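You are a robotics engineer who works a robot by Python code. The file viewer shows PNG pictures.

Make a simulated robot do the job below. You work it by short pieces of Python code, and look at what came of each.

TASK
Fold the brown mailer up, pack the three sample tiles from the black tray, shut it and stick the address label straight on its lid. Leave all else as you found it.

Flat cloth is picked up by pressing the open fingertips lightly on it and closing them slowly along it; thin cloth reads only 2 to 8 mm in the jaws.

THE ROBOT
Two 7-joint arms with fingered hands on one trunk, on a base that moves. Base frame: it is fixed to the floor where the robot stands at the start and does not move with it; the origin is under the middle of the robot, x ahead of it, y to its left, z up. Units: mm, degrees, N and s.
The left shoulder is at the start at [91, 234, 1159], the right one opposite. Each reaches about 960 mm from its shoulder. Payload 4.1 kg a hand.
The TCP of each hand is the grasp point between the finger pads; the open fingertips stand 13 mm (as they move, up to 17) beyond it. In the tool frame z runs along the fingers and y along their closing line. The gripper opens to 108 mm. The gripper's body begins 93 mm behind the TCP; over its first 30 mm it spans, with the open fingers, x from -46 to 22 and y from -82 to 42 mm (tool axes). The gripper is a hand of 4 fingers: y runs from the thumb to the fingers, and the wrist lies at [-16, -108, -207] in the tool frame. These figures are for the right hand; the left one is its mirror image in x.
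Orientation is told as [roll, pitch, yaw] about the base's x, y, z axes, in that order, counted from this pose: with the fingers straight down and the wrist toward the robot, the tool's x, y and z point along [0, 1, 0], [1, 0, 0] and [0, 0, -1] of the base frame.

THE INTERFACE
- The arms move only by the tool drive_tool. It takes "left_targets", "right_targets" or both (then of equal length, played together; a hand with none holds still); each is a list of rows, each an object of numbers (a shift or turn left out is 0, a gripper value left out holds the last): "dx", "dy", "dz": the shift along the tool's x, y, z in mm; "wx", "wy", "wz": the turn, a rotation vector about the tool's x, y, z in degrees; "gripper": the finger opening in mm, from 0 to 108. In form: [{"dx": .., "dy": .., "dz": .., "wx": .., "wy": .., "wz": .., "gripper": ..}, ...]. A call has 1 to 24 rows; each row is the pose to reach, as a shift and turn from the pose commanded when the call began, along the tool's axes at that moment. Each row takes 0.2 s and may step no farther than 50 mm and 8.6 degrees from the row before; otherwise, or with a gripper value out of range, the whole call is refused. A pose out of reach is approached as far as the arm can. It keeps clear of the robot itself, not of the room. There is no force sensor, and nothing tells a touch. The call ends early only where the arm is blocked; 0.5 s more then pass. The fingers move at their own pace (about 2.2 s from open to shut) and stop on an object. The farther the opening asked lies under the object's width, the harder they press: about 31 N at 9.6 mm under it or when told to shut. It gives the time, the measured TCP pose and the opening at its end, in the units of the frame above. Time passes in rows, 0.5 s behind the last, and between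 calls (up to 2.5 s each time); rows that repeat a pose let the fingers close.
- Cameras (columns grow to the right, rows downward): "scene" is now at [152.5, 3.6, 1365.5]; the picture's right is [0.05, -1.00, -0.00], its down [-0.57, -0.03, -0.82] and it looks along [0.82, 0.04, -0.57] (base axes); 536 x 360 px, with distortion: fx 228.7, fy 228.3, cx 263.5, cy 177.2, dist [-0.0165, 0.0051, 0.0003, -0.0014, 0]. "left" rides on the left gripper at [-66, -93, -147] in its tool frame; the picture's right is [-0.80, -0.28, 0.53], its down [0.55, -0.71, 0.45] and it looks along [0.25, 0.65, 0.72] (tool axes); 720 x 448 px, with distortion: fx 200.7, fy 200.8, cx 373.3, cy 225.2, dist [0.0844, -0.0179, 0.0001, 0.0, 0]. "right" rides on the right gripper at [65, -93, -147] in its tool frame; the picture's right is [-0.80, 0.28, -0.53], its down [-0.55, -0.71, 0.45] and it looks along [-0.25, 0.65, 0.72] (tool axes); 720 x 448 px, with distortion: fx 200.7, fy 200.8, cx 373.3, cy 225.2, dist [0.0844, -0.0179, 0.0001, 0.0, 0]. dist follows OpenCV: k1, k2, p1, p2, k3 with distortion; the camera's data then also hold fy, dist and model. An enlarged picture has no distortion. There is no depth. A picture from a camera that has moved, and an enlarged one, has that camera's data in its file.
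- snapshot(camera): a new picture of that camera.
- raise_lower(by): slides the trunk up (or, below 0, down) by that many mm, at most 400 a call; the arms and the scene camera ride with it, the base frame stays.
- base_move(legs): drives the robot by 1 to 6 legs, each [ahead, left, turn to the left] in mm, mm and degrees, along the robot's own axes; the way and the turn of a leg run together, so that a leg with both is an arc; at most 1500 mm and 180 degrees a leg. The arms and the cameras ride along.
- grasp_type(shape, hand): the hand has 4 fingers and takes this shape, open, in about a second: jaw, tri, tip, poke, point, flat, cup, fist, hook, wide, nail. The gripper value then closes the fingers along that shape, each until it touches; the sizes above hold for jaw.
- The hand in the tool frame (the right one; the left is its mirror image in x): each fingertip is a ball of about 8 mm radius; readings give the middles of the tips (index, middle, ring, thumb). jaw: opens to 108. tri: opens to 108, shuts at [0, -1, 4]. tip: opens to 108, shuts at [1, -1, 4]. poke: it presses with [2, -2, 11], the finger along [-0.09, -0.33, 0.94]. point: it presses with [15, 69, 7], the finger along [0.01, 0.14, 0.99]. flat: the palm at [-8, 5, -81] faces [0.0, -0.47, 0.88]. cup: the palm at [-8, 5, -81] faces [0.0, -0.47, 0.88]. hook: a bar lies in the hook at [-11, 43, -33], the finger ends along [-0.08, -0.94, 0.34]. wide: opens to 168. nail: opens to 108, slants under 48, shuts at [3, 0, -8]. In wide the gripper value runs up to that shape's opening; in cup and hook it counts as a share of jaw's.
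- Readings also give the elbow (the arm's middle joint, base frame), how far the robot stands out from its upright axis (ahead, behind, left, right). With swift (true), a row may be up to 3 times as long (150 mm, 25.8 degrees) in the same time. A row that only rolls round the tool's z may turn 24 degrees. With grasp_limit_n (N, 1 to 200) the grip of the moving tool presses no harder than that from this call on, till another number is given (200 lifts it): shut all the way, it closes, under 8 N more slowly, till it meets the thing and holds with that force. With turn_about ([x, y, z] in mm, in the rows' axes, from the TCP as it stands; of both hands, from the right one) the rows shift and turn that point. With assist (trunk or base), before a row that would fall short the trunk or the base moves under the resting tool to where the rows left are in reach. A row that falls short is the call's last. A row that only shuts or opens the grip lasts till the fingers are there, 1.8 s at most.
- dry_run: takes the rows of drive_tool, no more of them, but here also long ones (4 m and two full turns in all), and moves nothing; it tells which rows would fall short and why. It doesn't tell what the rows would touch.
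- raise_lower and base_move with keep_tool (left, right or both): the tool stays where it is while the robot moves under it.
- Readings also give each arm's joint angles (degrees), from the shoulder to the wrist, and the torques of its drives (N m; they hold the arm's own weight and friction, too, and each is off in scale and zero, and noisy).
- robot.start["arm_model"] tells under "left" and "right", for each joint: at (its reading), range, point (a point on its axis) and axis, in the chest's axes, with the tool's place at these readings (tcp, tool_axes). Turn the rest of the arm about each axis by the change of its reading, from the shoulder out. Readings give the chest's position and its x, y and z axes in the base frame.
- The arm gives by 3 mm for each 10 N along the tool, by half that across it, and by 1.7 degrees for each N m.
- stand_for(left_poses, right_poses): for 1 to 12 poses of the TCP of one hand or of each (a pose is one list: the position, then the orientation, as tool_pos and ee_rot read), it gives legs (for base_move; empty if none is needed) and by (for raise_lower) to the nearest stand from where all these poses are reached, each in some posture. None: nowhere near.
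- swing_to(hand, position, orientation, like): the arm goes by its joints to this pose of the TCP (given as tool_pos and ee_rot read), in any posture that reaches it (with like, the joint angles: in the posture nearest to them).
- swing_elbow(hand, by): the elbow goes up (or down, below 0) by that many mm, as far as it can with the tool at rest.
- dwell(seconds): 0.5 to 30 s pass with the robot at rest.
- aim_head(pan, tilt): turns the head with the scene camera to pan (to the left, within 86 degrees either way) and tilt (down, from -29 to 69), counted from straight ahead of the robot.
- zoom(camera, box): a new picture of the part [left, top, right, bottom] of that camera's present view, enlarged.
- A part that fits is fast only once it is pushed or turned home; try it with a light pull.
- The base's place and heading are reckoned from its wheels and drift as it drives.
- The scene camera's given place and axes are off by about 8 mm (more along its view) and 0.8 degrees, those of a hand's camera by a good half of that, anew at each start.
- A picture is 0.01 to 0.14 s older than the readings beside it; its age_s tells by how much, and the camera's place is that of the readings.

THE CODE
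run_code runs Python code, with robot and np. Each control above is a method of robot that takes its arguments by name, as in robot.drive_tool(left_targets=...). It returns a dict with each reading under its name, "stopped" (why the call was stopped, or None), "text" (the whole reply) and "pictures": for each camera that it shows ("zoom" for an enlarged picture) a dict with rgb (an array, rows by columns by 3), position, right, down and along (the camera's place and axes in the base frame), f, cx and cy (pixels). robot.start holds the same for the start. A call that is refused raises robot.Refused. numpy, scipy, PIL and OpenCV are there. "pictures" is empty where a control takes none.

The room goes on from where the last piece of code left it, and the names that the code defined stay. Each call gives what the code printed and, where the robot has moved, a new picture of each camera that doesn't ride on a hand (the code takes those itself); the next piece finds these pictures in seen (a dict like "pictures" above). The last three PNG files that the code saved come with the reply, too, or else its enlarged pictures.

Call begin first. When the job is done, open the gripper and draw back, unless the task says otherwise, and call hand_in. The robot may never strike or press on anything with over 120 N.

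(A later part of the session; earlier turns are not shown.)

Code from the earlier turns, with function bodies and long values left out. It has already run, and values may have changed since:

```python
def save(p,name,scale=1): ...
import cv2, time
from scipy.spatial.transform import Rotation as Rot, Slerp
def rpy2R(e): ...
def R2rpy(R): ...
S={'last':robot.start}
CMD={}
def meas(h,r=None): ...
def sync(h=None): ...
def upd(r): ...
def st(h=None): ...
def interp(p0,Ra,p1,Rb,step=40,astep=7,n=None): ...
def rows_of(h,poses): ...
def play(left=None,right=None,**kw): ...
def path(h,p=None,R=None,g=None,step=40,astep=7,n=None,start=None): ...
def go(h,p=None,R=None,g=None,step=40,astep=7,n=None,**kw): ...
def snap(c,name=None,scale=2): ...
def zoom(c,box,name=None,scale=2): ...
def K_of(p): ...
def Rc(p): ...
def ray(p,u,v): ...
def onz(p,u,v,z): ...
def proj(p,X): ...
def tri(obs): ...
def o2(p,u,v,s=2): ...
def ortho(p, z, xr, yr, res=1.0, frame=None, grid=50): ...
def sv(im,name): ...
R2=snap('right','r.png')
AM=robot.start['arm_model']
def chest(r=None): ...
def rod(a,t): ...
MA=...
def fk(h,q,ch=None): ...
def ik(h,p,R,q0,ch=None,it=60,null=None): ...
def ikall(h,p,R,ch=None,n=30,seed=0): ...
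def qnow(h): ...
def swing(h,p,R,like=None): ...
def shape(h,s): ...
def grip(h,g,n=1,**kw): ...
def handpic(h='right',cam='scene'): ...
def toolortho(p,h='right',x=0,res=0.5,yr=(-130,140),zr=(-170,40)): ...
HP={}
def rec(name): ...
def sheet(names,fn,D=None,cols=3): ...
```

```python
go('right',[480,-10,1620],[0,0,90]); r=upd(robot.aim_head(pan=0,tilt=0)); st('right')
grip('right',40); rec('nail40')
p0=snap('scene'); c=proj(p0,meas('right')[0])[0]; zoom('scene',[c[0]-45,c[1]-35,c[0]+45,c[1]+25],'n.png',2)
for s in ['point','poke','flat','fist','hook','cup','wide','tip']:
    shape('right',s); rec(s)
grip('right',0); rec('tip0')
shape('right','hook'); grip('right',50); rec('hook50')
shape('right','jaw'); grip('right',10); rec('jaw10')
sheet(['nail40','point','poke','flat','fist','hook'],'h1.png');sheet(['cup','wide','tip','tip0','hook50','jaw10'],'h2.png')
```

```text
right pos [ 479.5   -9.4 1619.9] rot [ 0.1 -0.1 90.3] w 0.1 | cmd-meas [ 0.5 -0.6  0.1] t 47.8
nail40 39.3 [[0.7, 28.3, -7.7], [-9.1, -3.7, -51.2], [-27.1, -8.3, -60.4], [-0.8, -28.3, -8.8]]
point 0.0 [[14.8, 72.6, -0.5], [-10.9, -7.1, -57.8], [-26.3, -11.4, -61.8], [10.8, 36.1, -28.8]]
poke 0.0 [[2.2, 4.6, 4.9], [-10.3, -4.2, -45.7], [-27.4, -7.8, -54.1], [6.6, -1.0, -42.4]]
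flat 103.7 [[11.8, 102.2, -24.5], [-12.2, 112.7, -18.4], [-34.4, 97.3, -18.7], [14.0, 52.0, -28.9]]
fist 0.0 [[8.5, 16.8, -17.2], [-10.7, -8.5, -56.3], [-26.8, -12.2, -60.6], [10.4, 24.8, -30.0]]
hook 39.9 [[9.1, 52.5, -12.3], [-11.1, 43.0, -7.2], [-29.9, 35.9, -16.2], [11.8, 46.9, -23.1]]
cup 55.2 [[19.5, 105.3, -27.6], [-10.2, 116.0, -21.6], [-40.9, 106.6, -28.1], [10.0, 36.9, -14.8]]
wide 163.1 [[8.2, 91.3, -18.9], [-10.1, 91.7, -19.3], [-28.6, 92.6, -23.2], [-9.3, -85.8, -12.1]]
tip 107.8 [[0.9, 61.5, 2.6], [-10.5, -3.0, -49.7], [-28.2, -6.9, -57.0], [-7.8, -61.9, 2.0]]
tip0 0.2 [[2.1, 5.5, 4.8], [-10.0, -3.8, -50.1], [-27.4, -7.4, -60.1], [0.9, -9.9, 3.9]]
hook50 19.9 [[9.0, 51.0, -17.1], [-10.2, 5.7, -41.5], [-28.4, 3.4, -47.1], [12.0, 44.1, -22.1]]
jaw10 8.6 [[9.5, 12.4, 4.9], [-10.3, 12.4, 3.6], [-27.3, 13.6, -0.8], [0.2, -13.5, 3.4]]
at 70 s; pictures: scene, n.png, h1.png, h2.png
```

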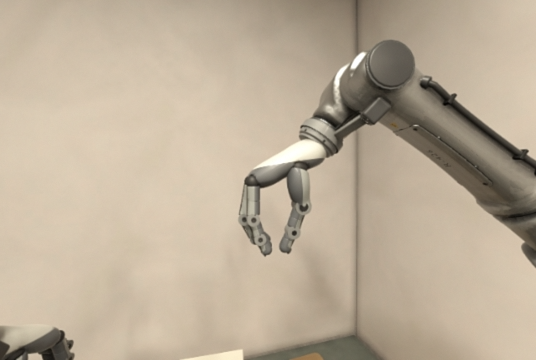

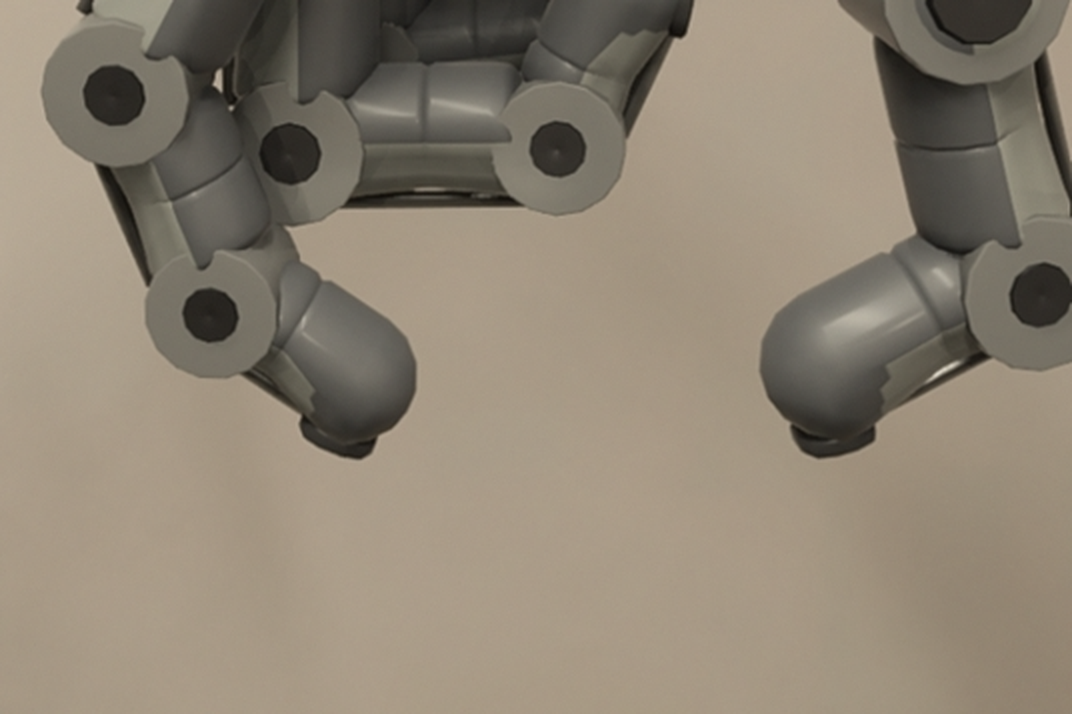

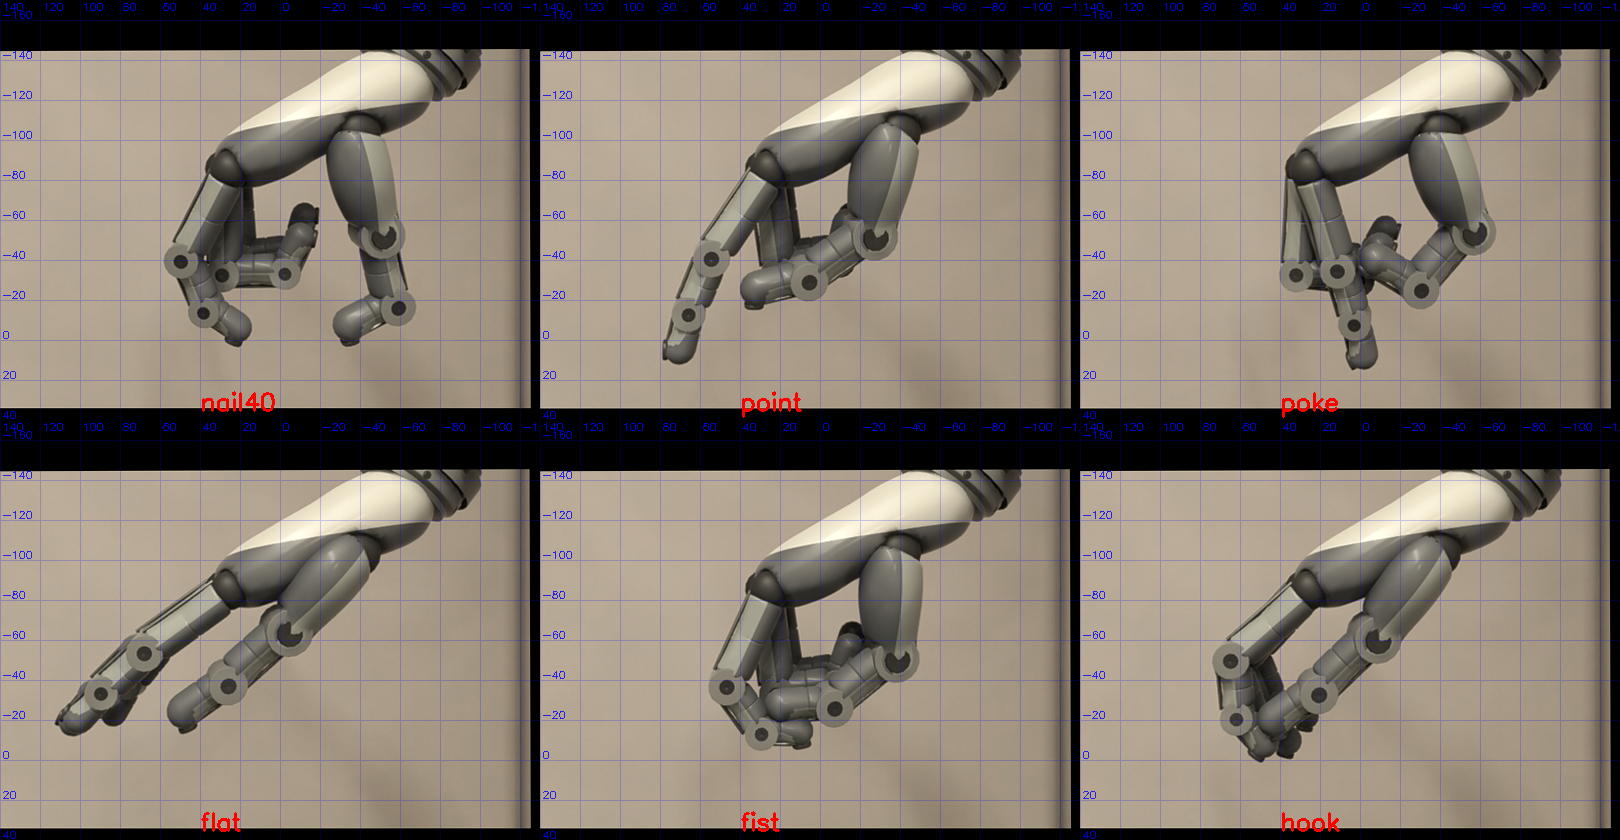

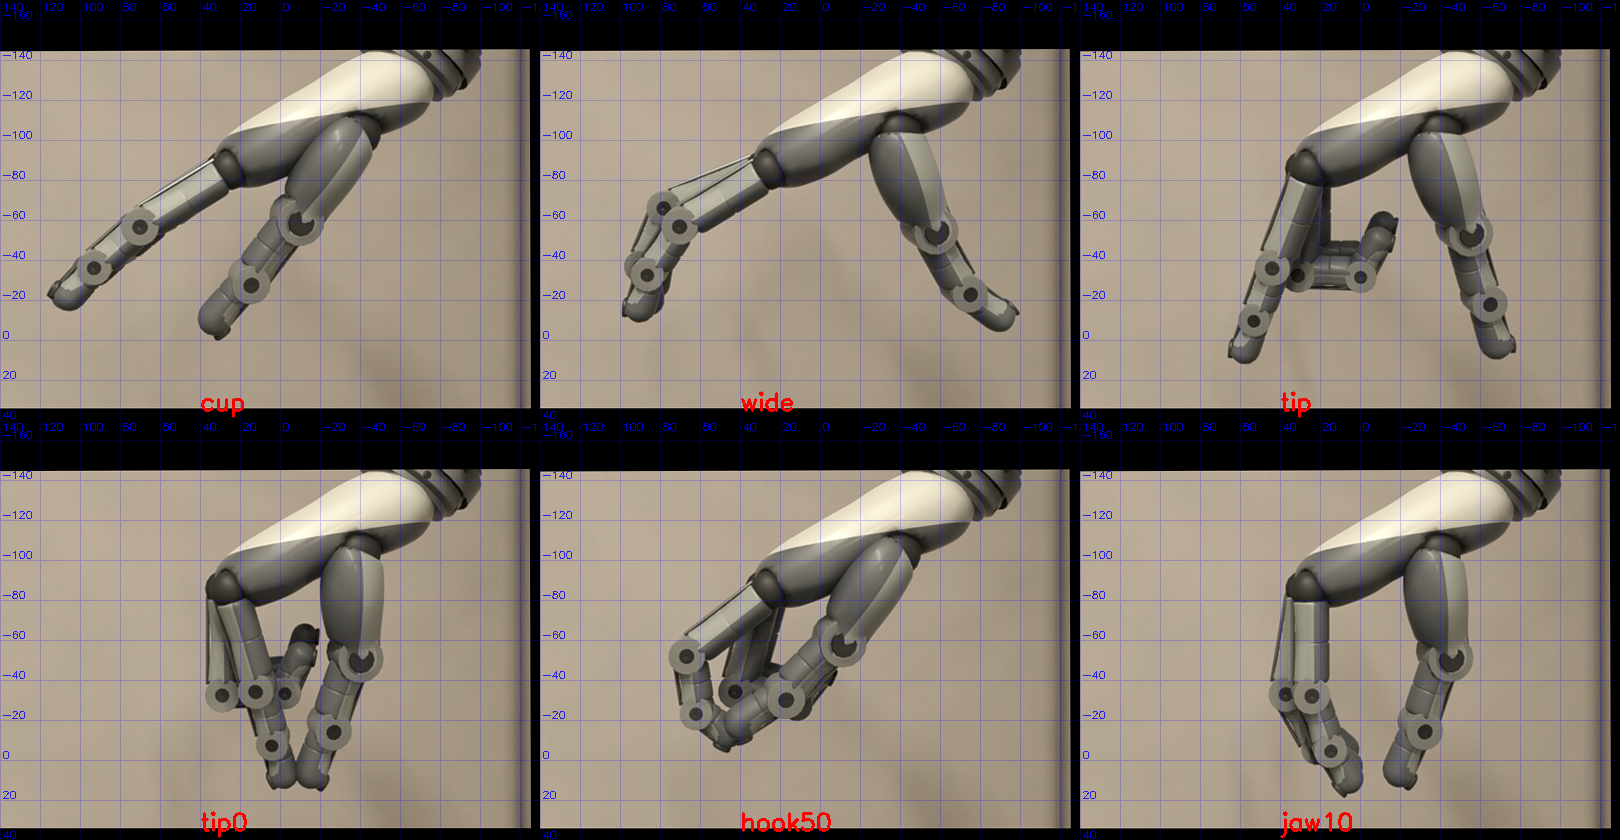

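```python
TH=16.3
def Rz(a): return Rot.from_euler('z',a,degrees=True).as_matrix()
def toT(X): return np.array(X,float)@Rz(TH)
def frT(X): return np.array(X,float)@Rz(TH).T
def elb(): 
    print('elbows T: L',toT(S['last']['left_elbow']),'R',toT(S['last']['right_elbow']),'q L',qnow('left'),'q R',qnow('right'))
grip('right',108)
sync()
play(right=path('right',[520,-160,1380],[0,0,30]),left=path('left',[520,200,1380],[0,0,-25])); st(); elb()
r=upd(robot.swing_elbow(hand='right',by=-150)); sync(); elb()
print(r['text'])
print(onz(R2,(320+.5)/2,(730+.5)/2,300),onz(R2,(205+.5)/2,(690+.5)/2,300))
```

```text
left pos [ 482.   332.5 1380.1] rot [-0.3  0.4 -0.1] w 107.3 | cmd-meas [  38.  -132.5   -0.1] t 73.6
right pos [ 484.1  -25.8 1596.3] rot [ 0.2  0.1 83.6] w 105.5 | cmd-meas [  35.9 -134.2 -216.3] t 73.6
elbows T: L [ 416.4  466.6 1340.6] R [ 273.2 -499.9 1605.3] q L [  37.7   64.6    4.8  144.5   75.6 -115.4   60.4] q R [102.2  53.  -38.5 105.3 121.5 -86.3   6.7]
elbows T: L [ 415.1  464.5 1340.3] R [ 365.8 -417.9 1498.5] q L [  37.9   64.6    4.7  144.6   75.7 -115.5   60.6] q R [  89.6   29.3   -8.   106.1  104.4 -114.9   18.4]
time: 75.0
left_tool_pos: [482.1, 332.9, 1379.9]
left_ee_rot: [-0.3, 0.4, -0.1]
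left_width: 107.3
left_shape: jaw
left_fingertips: [[-8.6, 61.5, 4.0], [9.8, 61.8, 3.9], [27.6, 62.4, 0.0], [7.3, -61.9, 1.9]]
left_joint angles: [37.9, 64.6, 4.7, 144.6, 75.7, -115.5, 60.6]
left_joint torques: [15.31, 12.31, 6.34, -2.19, -0.97, 0.17, 0.16]
left_elbow: [268.1, 562.3, 1340.3]
right_tool_pos: [485.4, -25.3, 1594.1]
right_ee_rot: [0.2, 0.0, 83.7]
right_width: 105.6
right_shape: jaw
right_fingertips: [[9.3, 61.3, 4.2], [-10.6, 60.5, 3.6], [-26.4, 63.0, 0.4], [-6.7, -61.4, 2.2]]
right_joint angles: [89.6, 29.3, -8.0, 106.1, 104.4, -114.9, 18.4]
right_joint torques: [23.28, 9.44, 5.3, -0.67, -0.59, 0.9, 0.0]
right_elbow: [468.4, -298.4, 1498.5]
right hand out of reach, approached as far as the arm can: row 1
trunk travel left (down, up): [-935.0, 5.0]
robot x, y, heading: [0.4, -1.1, 0.0]
stands out: [565.0, 289.0, 647.0, 365.0]
chest position: [5.5, 3.0, 1428.3]
chest axes: [[1.0, -0.0001, -0.0039], [0.0001, 1.0, -0.0014], [0.0039, 0.0014, 1.0]]
head pan, tilt: [-0.1, 0.0]
[ 265.9 -119.5  300. ] [267.8  68.1 300. ]
at 75 s; pictures: scene
```

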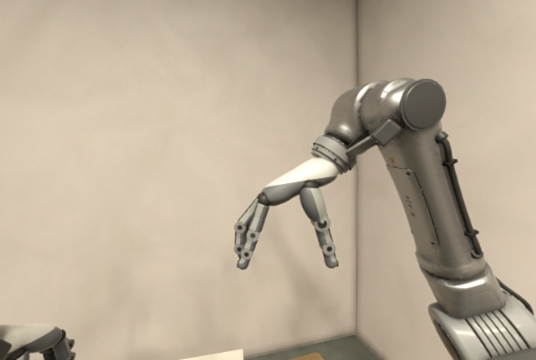

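```python
class Short(Exception): pass
STD=('time','left_','right_','trunk travel','robot x','stands out','chest ','head pan')
def extra(r): return [l for l in r['text'].split('\n') if not l.startswith(STD)]
def play(left=None,right=None,soft=False,**kw):
    P={k:list(v) for k,v in (('left',left),('right',right)) if v}
    n=max(len(v) for v in P.values())
    for k in P: P[k]+= [P[k][-1]]*(n-len(P[k]))
    for i in range(0,n,24):
        args={k+'_targets':rows_of(k,P[k][i:i+24]) for k in P}
        r=upd(robot.drive_tool(**args,**kw))
        for k in P:
            q=P[k][i:i+24][-1]; CMD[k]=(np.array(q[0],float),q[1])
        ex=extra(r)
        if r['stopped'] or any('reach' in l or 'short' in l or 'block' in l for l in ex):
            print('STOPPED',r['stopped'],ex,'chunk',i)
            for k in P: print(k,'wanted',CMD[k][0],'is',meas(k)[0]); sync(k)
            if not soft: raise Short()
            return r
        elif ex: print(ex)
    return r
sync()
go('left',[520,300,1250],[0,0,-10]); st('left')
go('right',[520,-150,1250],[0,0,30]); st('right'); elb()
go('left',[500,150,1250],[0,0,-30]); st('left'); elb()
r=upd(robot.aim_head(pan=-10,tilt=45))
```

```text
STOPPED None ['left hand out of reach, approached as far as the arm can: row 1 (row 1: joint 4, 6 at its end (1 is at the shoulder); short by 24.0 mm and 2.0 degrees)', "left joints allow a turn about the tool's z of: [230.0, 0.0]"] chunk 0
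left wanted [ 520.  300. 1250.] is [ 486.3  330.7 1369.7]
Traceback (most recent call last):
  File "code16", line 23, in <module>
    go('left',[520,300,1250],[0,0,-10]); st('left')
    ~~^^^^^^^^^^^^^^^^^^^^^^^^^^^^^^^^^
  File "code2", line 56, in go
    return play(**{h:path(h,p,R,g,step,astep,n)},**kw)
  File "code16", line 18, in play
    if not soft: raise Short()
                 ^^^^^^^^^^^^^
Short
at 76 s; pictures: scene
```

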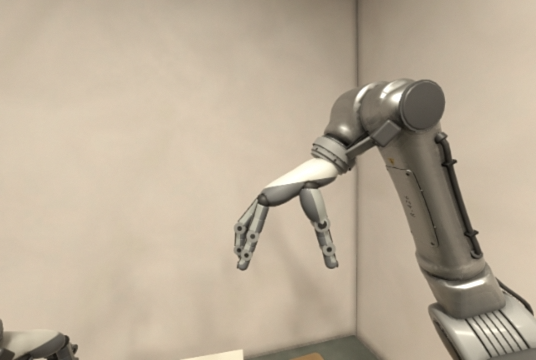

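```python
def best(h,p,R,ch=None,n=40,post=None,show=False):
    o=ikall(h,p,R,ch,n)
    if post: o=[a for a in o if (a[0][5]<0)==(post=='A')]
    o=[a for a in o if a[0][1]>-5 and abs(a[0][2])<110]
    o.sort(key=lambda a:-a[1])
    if show:
        for q,mg,P in o[:show]: print(q,round(mg),'elbow',P[3],'T',toT(P[3]))
    return o[0][0] if o else None
q=best('left',[540,220,1220],rpy2R([0,0,-20]),post='A',show=4)
swing('left',[540,220,1220],[0,0,-20],q)
q=best('right',[540,-130,1220],rpy2R([0,0,30]),post='A',show=4)
swing('right',[540,-130,1220],[0,0,30],q); st(); elb()
r=upd(robot.aim_head(pan=-10,tilt=45))
```

```text
[  29.2   36.4  -15.5  138.2   41.7 -107.4   33.7] 6 elbow [ 286.5  443.1 1175.9] T [ 399.4  344.9 1175.9]
[ 31.2  47.4 -22.4 138.9  46.3 -98.   41.9] 5 elbow [ 282.3  495.9 1224.2] T [ 410.2  396.7 1224.2]
[ 41.8  67.1 -41.8 139.9  50.2 -78.4  55.9] 4 elbow [ 278.5  560.5 1343.5] T [ 424.7  459.8 1343.5]
[ 54.3  75.8 -59.5 140.4  49.3 -67.2  63.7] 4 elbow [ 279.5  572.6 1416.9] T [ 429.   471.1 1416.9]
[  35.    29.1  -23.6  135.9   40.2 -107.6   31.8] 7 elbow [ 322.8 -386.  1173.5] T [ 201.5 -461.1 1173.5]
[ 39.9  42.8 -33.3 137.   46.3 -95.7  42.7] 7 elbow [ 330.3 -453.7 1236. ] T [ 189.7 -528.1 1236. ]
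[ 50.1  56.9 -49.  137.9  49.6 -80.4  53.8] 6 elbow [ 337.5 -504.9 1329.2] T [ 182.3 -579.3 1329.2]
[ 58.7  63.2 -60.8 138.3  49.6 -71.7  59.9] 6 elbow [ 340.7 -518.6 1386.3] T [ 181.5 -593.4 1386.3]
left pos [ 540.7  217.4 1220.7] rot [  0.1   0.1 -20.1] w 107.3 | cmd-meas [ 0.3  2.  -1.2] t 80.4
right pos [ 540.7 -129.6 1220. ] rot [-0.1 -0.1 30.2] w 105.6 | cmd-meas [0. 0. 0.] t 80.4
elbows T: L [ 411.7  400.  1227.3] R [ 191.2 -546.3 1255.2] q L [ 31.5  48.4 -22.6 139.5  46.9 -97.8  42.7] q R [ 42.1  46.4 -36.7 138.2  47.4 -92.7  45.9]
at 82 s; pictures: scene
```

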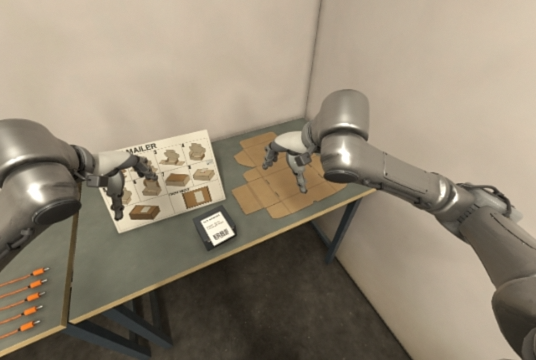

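```python
r=upd(robot.base_move(legs=[[190,-150,0]])); sync(); print(r['robot x, y, heading'],extra(r)); st(); elb()
r=upd(robot.aim_head(pan=-10,tilt=45))
L4=snap('left','l.png');R4=snap('right','r.png')
```

```text
[189.6, -157.0, -0.4] []
left pos [ 731.5   59.7 1220. ] rot [  0.1   0.3 -20.4] w 107.3 | cmd-meas [0. 0. 0.] t 84.3
right pos [ 729.7 -288.4 1219.7] rot [ 0.  -0.1 29.9] w 105.6 | cmd-meas [0. 0. 0.] t 84.3
elbows T: L [ 549.1  192.6 1229.2] R [ 324.7 -747.2 1257.3] q L [ 31.5  48.4 -22.5 139.6  47.  -97.8  42.8] q R [ 42.1  46.4 -36.6 138.3  47.7 -92.8  46.1]
at 85 s; pictures: scene, l.png, r.png
```

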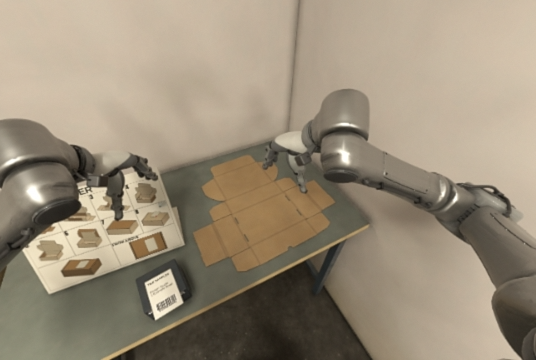

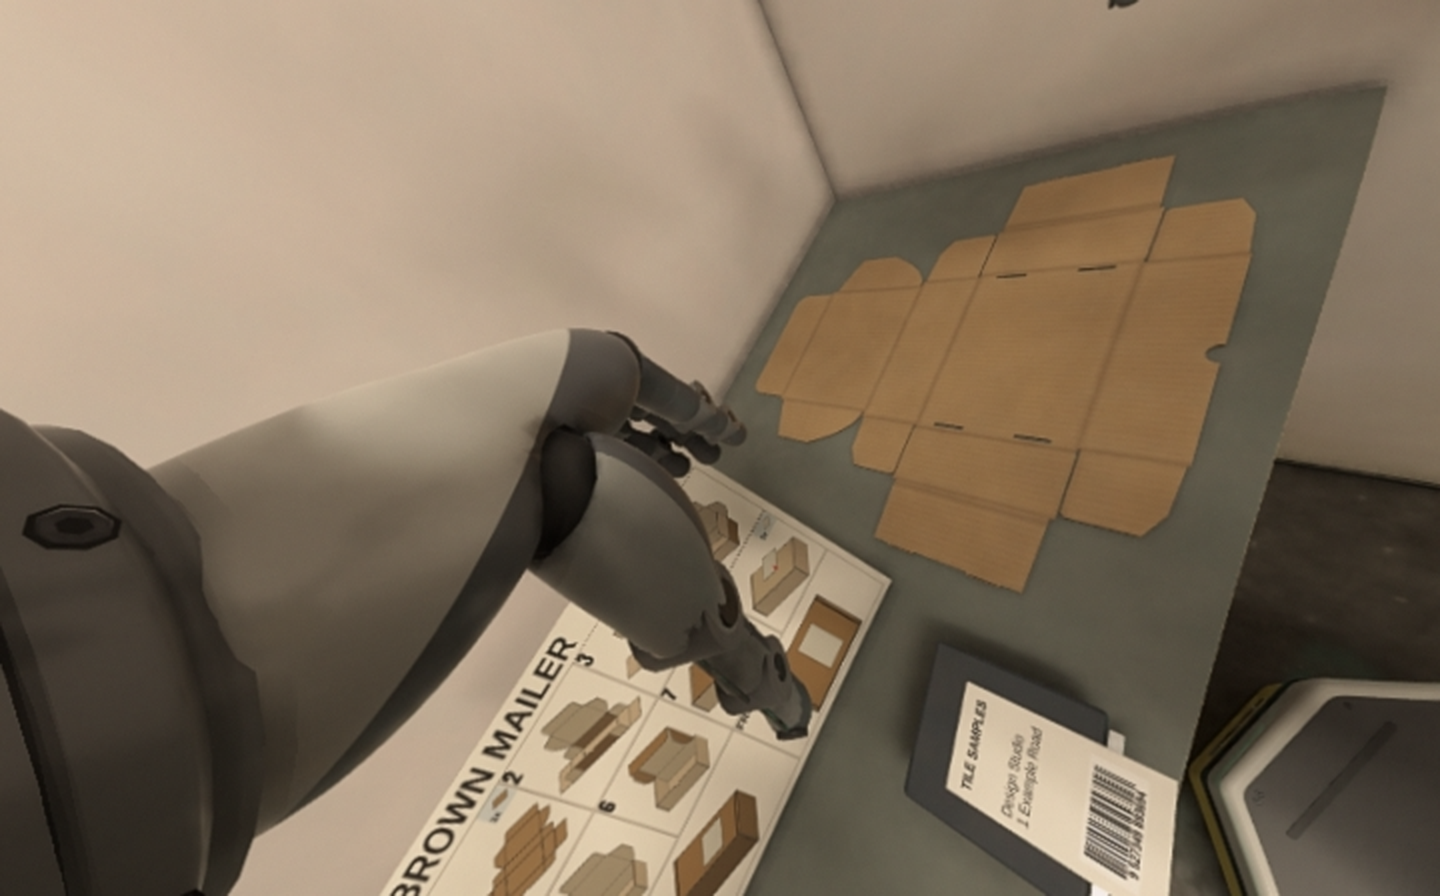

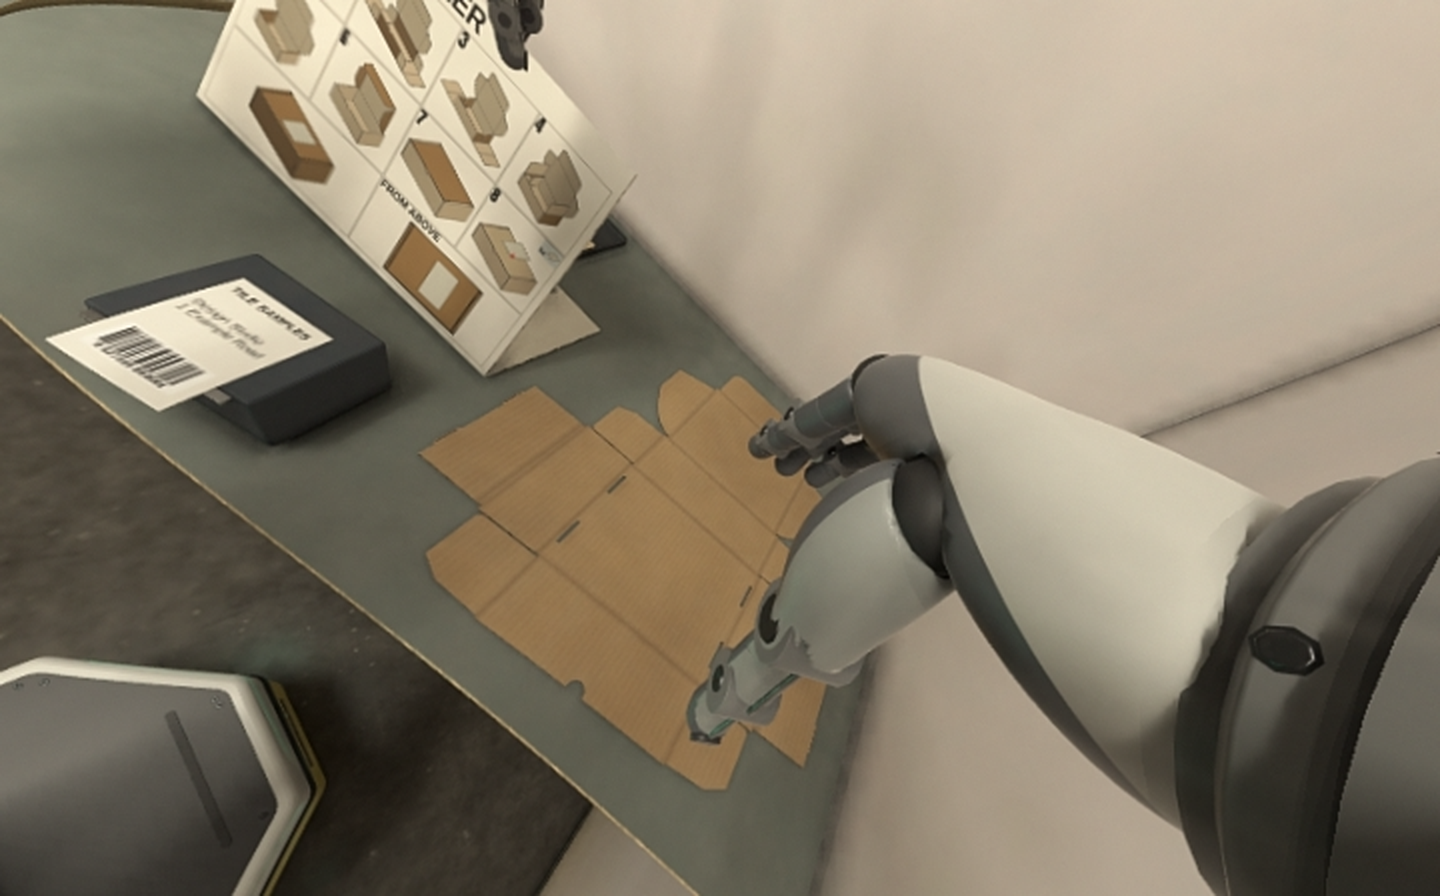

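```python
def look(cam,X,half=150,name=None,scale=2,p0=None):
    p0=p0 or snap(cam); X=np.array(X,float); H,W=p0['rgb'].shape[:2]
    pts=X+half*np.array([[1,0,0],[-1,0,0],[0,1,0],[0,-1,0],[0,0,.5],[0,0,-.5]])
    uv=proj(p0,pts); lo=uv.min(0); hi=uv.max(0); c=(lo+hi)/2; w=max(hi[0]-lo[0],(hi[1]-lo[1])*W/H,W/6)/2; hh=w*H/W
    w=min(w,W/2);hh=min(hh,H/2)
    c=np.clip(c,[w,hh],[W-w,H-hh])
    p=zoom(cam,[c[0]-w,c[1]-hh,c[0]+w,c[1]+hh],name,scale); p['cam']=cam
    return p
CAL=[]
BC=np.array([865,-280,862.])
def calshot(cam): 
    p=look(cam,BC,175); CAL.append(p); return p
calshot('left');calshot('right');calshot('scene')
go('right',[760,-400,1180],[0,10,70]); elb(); calshot('right')
go('right',[850,-430,1130],[0,15,100]); elb(); calshot('right')
go('right',[700,-440,1100],[0,-10,45]); elb(); calshot('right')
go('left',[720,-50,1150],[0,0,-50]); elb(); calshot('left')
go('left',[830,-100,1180],[0,15,-40]); elb(); calshot('left')
go('left',[760,-130,1100],[0,0,-10]); elb(); calshot('left')
def thumbs(ps,fn,w=540,cols=3):
    ims=[cv2.resize(p['rgb'] if isinstance(p,dict) else p,(w,int(w*0.64)),interpolation=cv2.INTER_AREA) for p in ps]
    sheet(range(len(ims)),fn,dict(enumerate(ims)),cols)
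thumbs(CAL,'c.png')
print({k:v for k,v in CAL[0].items() if k!='rgb'})
```

```text
["right joints allow a turn about the tool's z of: [160.0, -180.0]"]
elbows T: L [ 549.1  192.6 1229.2] R [ 281.3 -796.1 1309.3] q L [ 31.5  48.4 -22.5 139.6  46.9 -97.8  42.8] q R [ 42.4  58.6 -31.4 118.6  84.  -82.8 -12.9]
["right joints allow a turn about the tool's z of: [140.0, -130.0]"]
elbows T: L [ 549.1  192.6 1229.2] R [ 362.3 -754.3 1317.3] q L [ 31.5  48.5 -22.5 139.7  46.9 -97.9  42.8] q R [ 53.2  48.9 -39.9  89.7  88.9 -91.3 -56.9]
["right joints allow a turn about the tool's z of: [90.0, -210.0]"]
elbows T: L [ 549.1  192.6 1229.2] R [ 100.1 -779.2 1233.4] q L [ 31.6  48.4 -22.6 139.3  46.9 -97.7  42.6] q R [  5.2  60.3 -16.9 132.1  59.5 -54.8   1.4]
["left joints allow a turn about the tool's z of: [220.0, -60.0]"]
elbows T: L [ 553.2  149.4 1200.8] R [ 100.9 -778.6 1236.3] q L [ 33.1  41.1 -35.4 133.3  49.2 -84.   20.9] q R [  5.2  60.3 -16.9 132.2  59.5 -54.8   1.3]
["left joints allow a turn about the tool's z of: [110.0, -170.0]"]
elbows T: L [ 635.6   18.8 1270.8] R [ 100.9 -778.6 1236.3] q L [ 55.7  29.9 -41.5 104.6  55.3 -95.9  26.6] q R [  5.1  60.3 -16.8 132.4  59.4 -54.8   1.5]
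["left joints allow a turn about the tool's z of: [250.0, -30.0]"]
elbows T: L [ 559.3   34.1 1160. ] R [ 100.3 -781.2 1231.6] q L [ 38.   24.3 -52.8 120.3  14.9 -97.4  60.8] q R [  5.2  60.3 -16.9 132.2  59.5 -54.8   1.4]
{'position': array([ 621.8,   30. , 1367.5]), 'right': array([-0.5, -0.6, -0.5]), 'down': array([-0.5,  0.8, -0.4]), 'along': array([ 0.7,  0. , -0.7]), 'f': 860.5, 'cx': -254.3, 'cy': 437.9, 'age_s': 0.017, 'cam': 'left'}
at 96 s; pictures: scene, c.png
```

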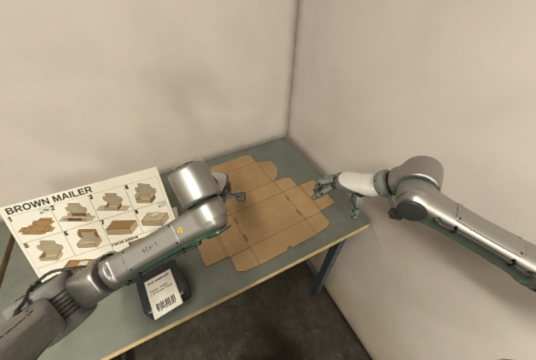

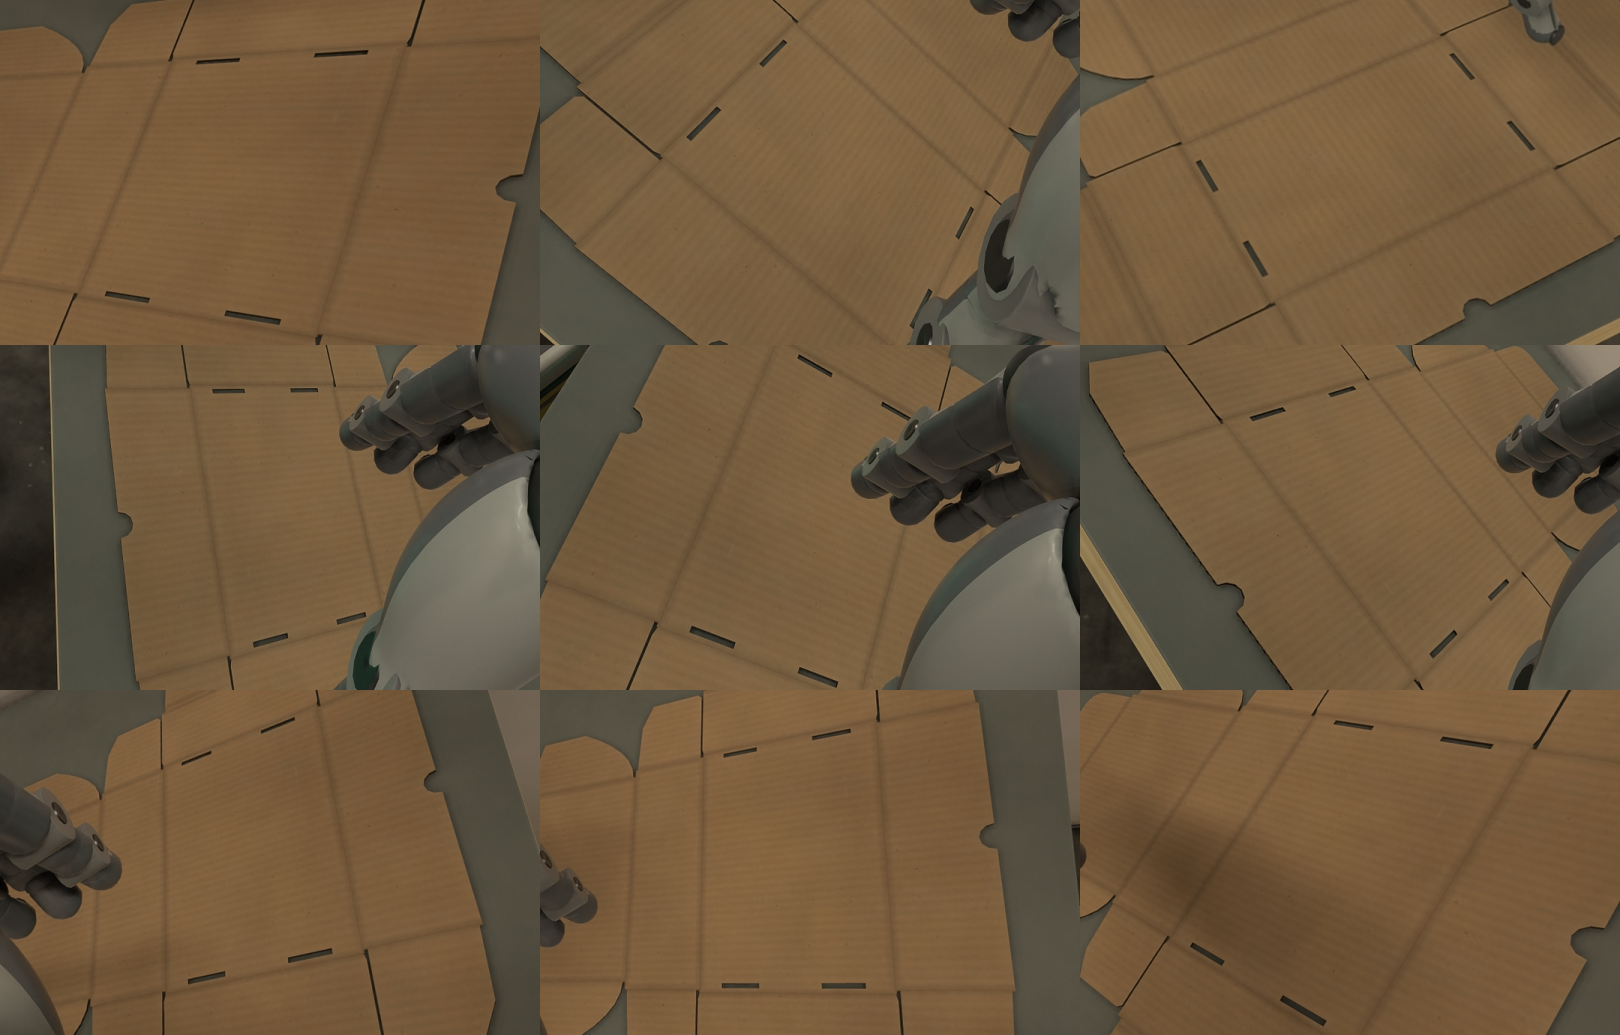

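```python
from scipy.optimize import least_squares
from scipy import ndimage as ndi
def brown(rgb):
    f=cv2.GaussianBlur(rgb,(0,0),0.8).astype(float)+1
    return (f[...,0]-f[...,2])/(f[...,0]+f[...,2])
def slots(p):
    b=brown(p['rgb']); m=b<0.24
    lab,n=ndi.label(m); out=[]
    for i in range(1,n+1):
        yy,xx=np.nonzero(lab==i)
        if 40<len(yy)<1500 and yy.min()>0 and xx.min()>0 and yy.max()<b.shape[0]-1 and xx.max()<b.shape[1]-1:
            out.append((xx.mean(),yy.mean(),len(yy)))
    return out
def slots2(p):
    g=cv2.GaussianBlur(p['rgb'],(0,0),0.7).astype(float)[...,0]; bg=cv2.medianBlur(p['rgb'][...,0].copy(),31).astype(float)
    m=g<0.75*bg; lab,n=ndi.label(m); out=[]
    for i in range(1,n+1):
        yy,xx=np.nonzero(lab==i)
        if 40<len(yy)<1500: out.append((xx.mean(),yy.mean(),len(yy)))
    return out
for i,p in enumerate(CAL):
    print(i,p['cam'],[(tuple(onz(p,u,v,862)[:2].round(1)),n) for u,v,n in slots2(p) if np.abs(np.abs(toT(onz(p,u,v,862)-BC)[1])-120)<20 and abs(toT(onz(p,u,v,862)-BC)[0])<60])
```

```text
0 left [((np.float64(855.9), np.float64(-413.4)), 433), ((np.float64(939.0), np.float64(-386.0)), 313), ((np.float64(862.3), np.float64(-157.4)), 413), ((np.float64(779.4), np.float64(-185.0)), 587)]
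1 right [((np.float64(862.6), np.float64(-160.6)), 319), ((np.float64(780.8), np.float64(-188.5)), 455), ((np.float64(939.1), np.float64(-386.1)), 275), ((np.float64(858.8), np.float64(-412.9)), 255), ((np.float64(850.9), np.float64(-429.9)), 275)]
2 scene [((np.float64(938.3), np.float64(-387.9)), 162), ((np.float64(855.9), np.float64(-415.8)), 196), ((np.float64(861.1), np.float64(-159.8)), 212), ((np.float64(779.0), np.float64(-187.6)), 254)]
3 right [((np.float64(868.0), np.float64(-161.0)), 216), ((np.float64(786.5), np.float64(-188.8)), 257), ((np.float64(944.9), np.float64(-386.9)), 272), ((np.float64(863.0), np.float64(-414.7)), 358)]
4 right [((np.float64(788.0), np.float64(-187.0)), 316), ((np.float64(867.9), np.float64(-159.5)), 242), ((np.float64(889.9), np.float64(-162.5)), 241), ((np.float64(864.8), np.float64(-412.8)), 593), ((np.float64(946.7), np.float64(-384.9)), 488)]
5 right [((np.float64(860.9), np.float64(-162.9)), 210), ((np.float64(780.1), np.float64(-190.6)), 315), ((np.float64(937.9), np.float64(-386.7)), 244), ((np.float64(856.3), np.float64(-414.6)), 370)]
6 left [((np.float64(856.5), np.float64(-411.1)), 226), ((np.float64(939.5), np.float64(-383.6)), 185), ((np.float64(779.6), np.float64(-182.1)), 454), ((np.float64(862.6), np.float64(-154.4)), 355)]
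7 left [((np.float64(857.4), np.float64(-411.7)), 297), ((np.float64(941.0), np.float64(-384.0)), 235), ((np.float64(864.1), np.float64(-153.3)), 347), ((np.float64(780.2), np.float64(-181.2)), 421)]
8 left [((np.float64(939.5), np.float64(-384.6)), 313), ((np.float64(856.2), np.float64(-412.1)), 487), ((np.float64(862.8), np.float64(-155.7)), 363), ((np.float64(779.7), np.float64(-183.4)), 590)]
at 96 s; pictures: none, as the robot has not moved
```

```python
play(left=path('left',[720,20,1200],[0,0,-30]),right=path('right',[720,-380,1180],[0,0,45]))
for pan,tilt in [(-30,55),(10,30),(-10,45)]:
    upd(robot.aim_head(pan=pan,tilt=tilt)); calshot('scene')
SL=np.array([[857,-413,862],[940,-385,862],[863,-157,862],[780,-185,862.]])
OBS=[]
for i,p in enumerate(CAL):
    for u,v,n in slots2(p):
        X=onz(p,u,v,862); d=np.linalg.norm(SL-X,axis=1); j=d.argmin()
        if d[j]<12 and not (i==1 and j==0) and not(i==4 and j==2): OBS.append((i,j,u,v))
CO={c:np.zeros(6) for c in ['left','right','scene']}
def corr(p,x):
    q=dict(p); R=Rc(p); q['position']=np.array(p['position'])+R@x[:3]; R2_=R@Rot.from_rotvec(np.radians(x[3:])).as_matrix()
    q['right'],q['down'],q['along']=R2_.T; return q
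def res(x):
    C={c:x[6*k:6*k+6] for k,c in enumerate(['left','right','scene'])}; P=np.c_[x[18:26].reshape(4,2),np.full(4,x[26])]
    out=[]
    for i,j,u,v in OBS:
        p=corr(CAL[i],C[CAL[i]['cam']]); o,d=ray(p,u,v); e=(P[j]-o); e=e-d*(d@e); out+=list(e/0.8)
    for c in C: out+=list(C[c][:3]/(5 if c=='scene' else 3))+list(C[c][3:]/(0.6 if c=='scene' else 0.4))
    return np.array(out)
sol=least_squares(res,np.r_[np.zeros(18),SL[:,:2].ravel(),862],loss='soft_l1')
np.set_printoptions(precision=2)
x=sol.x; print(x[:18].reshape(3,6)); print(x[18:26].reshape(4,2),x[26]); rr=res(x)[:3*len(OBS)].reshape(-1,3)*.8; print(np.linalg.norm(rr,axis=1)); print(np.sqrt(np.diag(np.linalg.inv(sol.jac.T@sol.jac))))
np.set_printoptions(precision=1)
```

```text
["left joints allow a turn about the tool's z of: [230.0, -100.0]", "right joints allow a turn about the tool's z of: [120.0, -210.0]"]
[[ 0.08 -2.2   7.45 -0.44 -0.12 -0.09]
 [ 0.91 -2.6   3.48  0.29 -0.25  0.14]
 [-2.33  2.   10.56  0.11 -0.32 -0.02]]
[[ 861.22 -408.17]
 [ 943.24 -380.15]
 [ 866.36 -153.83]
 [ 784.22 -181.87]] 859.1629855472015
[0.2  0.09 0.47 0.41 0.41 0.56 0.08 0.06 0.13 0.36 0.16 0.68 1.09 0.56 0.82 0.3  0.05 0.29 1.26 0.67 0.9  0.73 0.4  0.53 0.6  0.51 0.57 1.04 1.95 1.52 0.15
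 0.37 0.15 0.29 0.14 0.02 0.25 0.28 0.11 0.25 0.05 0.12 0.06 0.03 0.2  0.09]
[1.39 1.74 1.65 0.18 0.14 0.11 2.21 2.52 1.64 0.25 0.24 0.14 3.36 3.06 1.29 0.19 0.2  0.07 0.73 0.65 0.76 0.66 0.7  0.57 0.63 0.57 1.51]
at 101 s; pictures: scene, 152_zoom.png, 155_zoom.png, 158_zoom.png
```

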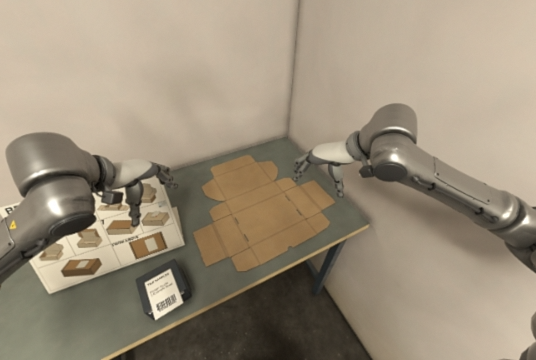

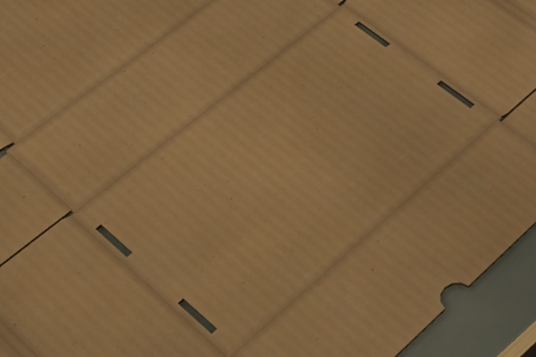

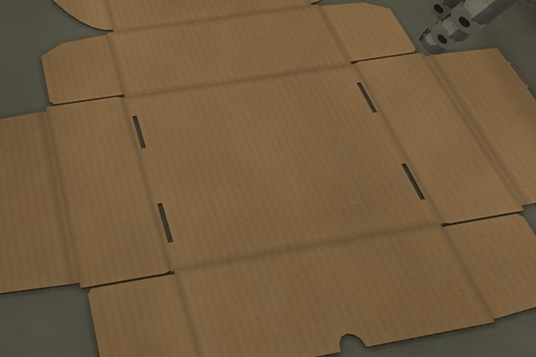

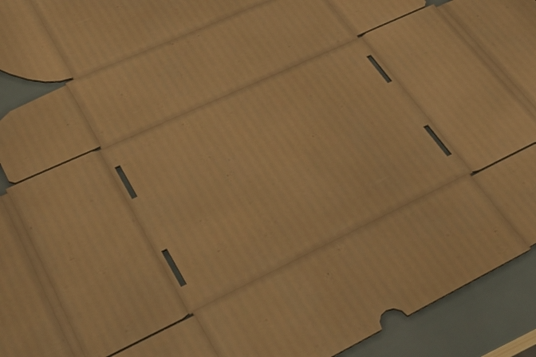

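```python
for k,c in enumerate(['left','right','scene']): CO[c]=x[6*k:6*k+6].copy()
def snap(c,name=None,scale=2):
    p=corr(robot.snapshot(camera=c)['pictures'][c],CO[c]); p['cam']=c
    if name: save(p,name,scale)
    return p
def zoom(c,box,name=None,scale=2):
    p=corr(robot.zoom(camera=c,box=[float(b) for b in box])['pictures']['zoom'],CO[c]); p['cam']=c
    if name: save(p,name,scale)
    return p
ZB=859.2
B={'o':np.array([863.8,-281.0,ZB]),'yaw':18.85}
def W(b): return B['o']+np.array(b,float)@Rz(B['yaw']).T
def Bf(X): return (np.array(X,float)-B['o'])@Rz(B['yaw'])
def orthoB(p,xr,yr,res=0.4,z=0,grid=20): return ortho(p,B['o'][2]+z,xr,yr,res,(B['o'],B['yaw']),grid)
go('left',[700,0,1260],[0,0,-30])
p1=look('left',W([-30,170,0]),150); sv(orthoB(p1,(-180,190),(-20,310),0.35),'o1.png')
p2=look('scene',W([260,80,0]),150); sv(orthoB(p2,(60,420),(-60,240),0.35),'o2.png')
p3=look('scene',W([0,-170,0]),170); sv(orthoB(p3,(-180,190),(-310,20),0.35),'o3.png')
```

```text
["left joints allow a turn about the tool's z of: [240.0, 0.0]"]
at 102 s; pictures: scene, o1.png, o2.png, o3.png
```

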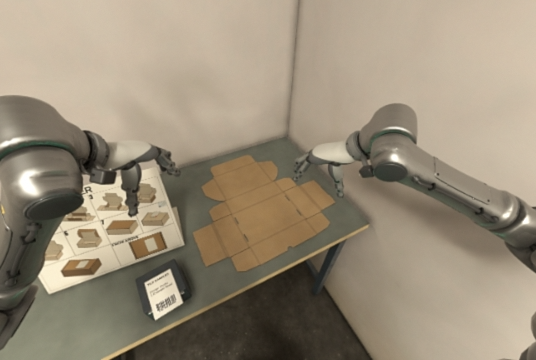

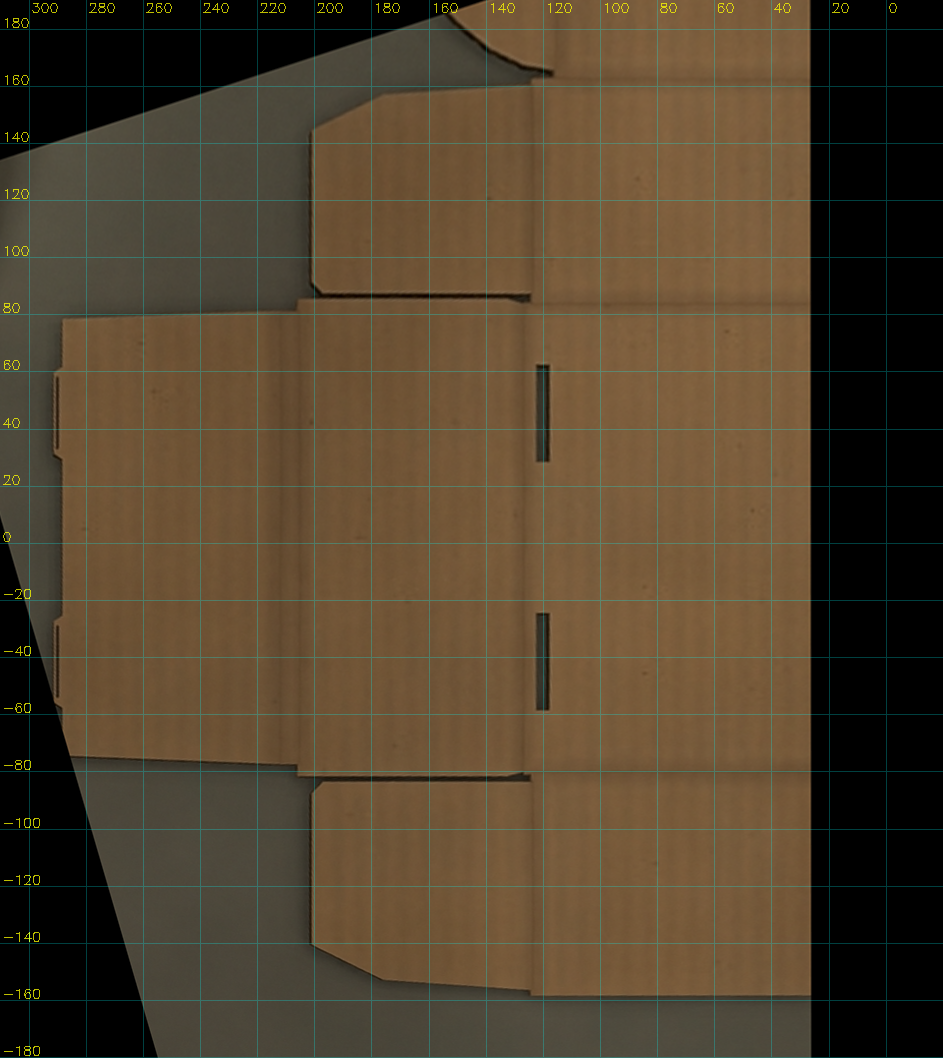

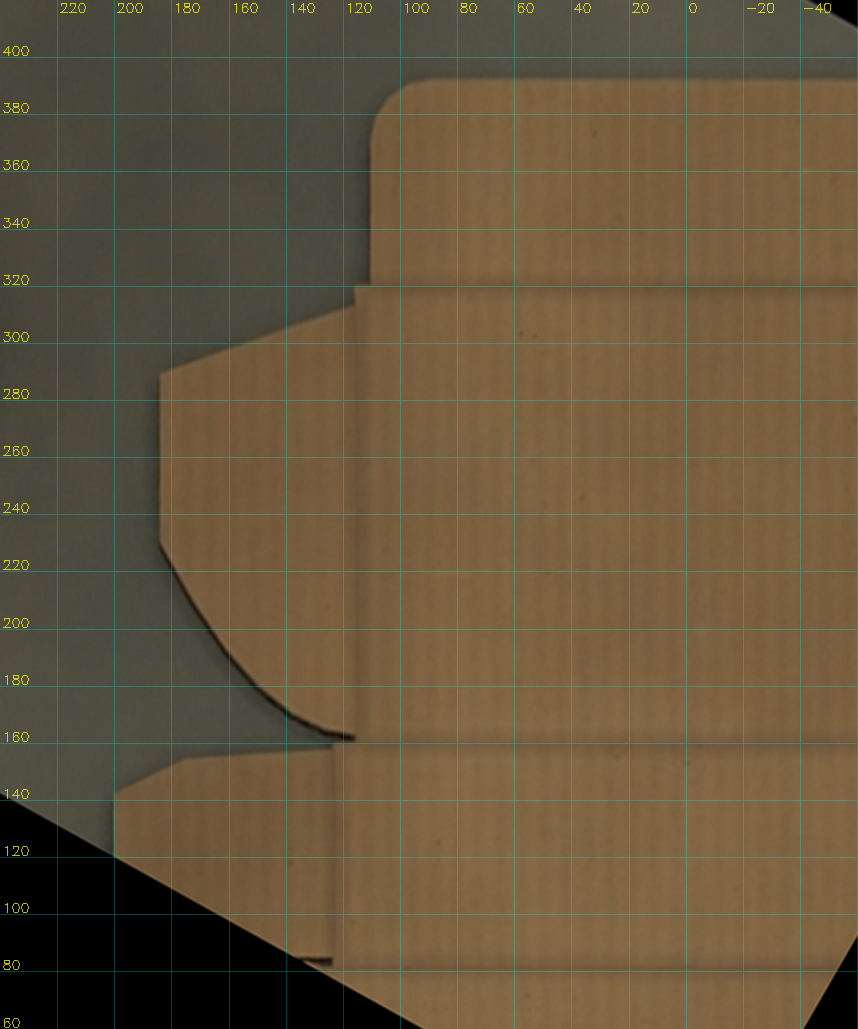

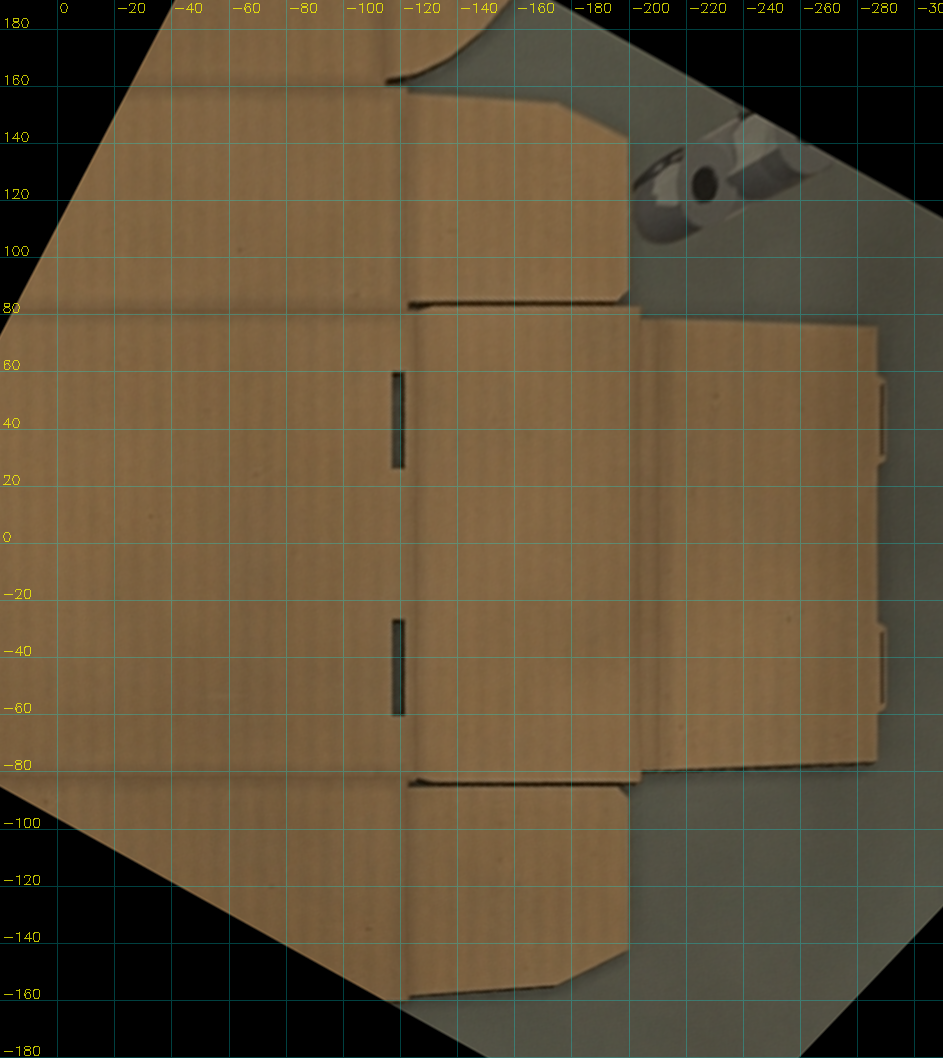

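```python
p=zoom('scene',[110,125,400,325]); 
sv(ortho(p,857.5,(480,1280),(-940,100),0.8,((0,0),TH),50),'o1.png')
p=zoom('scene',[330,190,400,250],'z1.png',1.5)
p=look('left',W([-110,400,50]),110,'z2.png',1.6)
```

```text
at 102 s; pictures: o1.png, z1.png, z2.png
```

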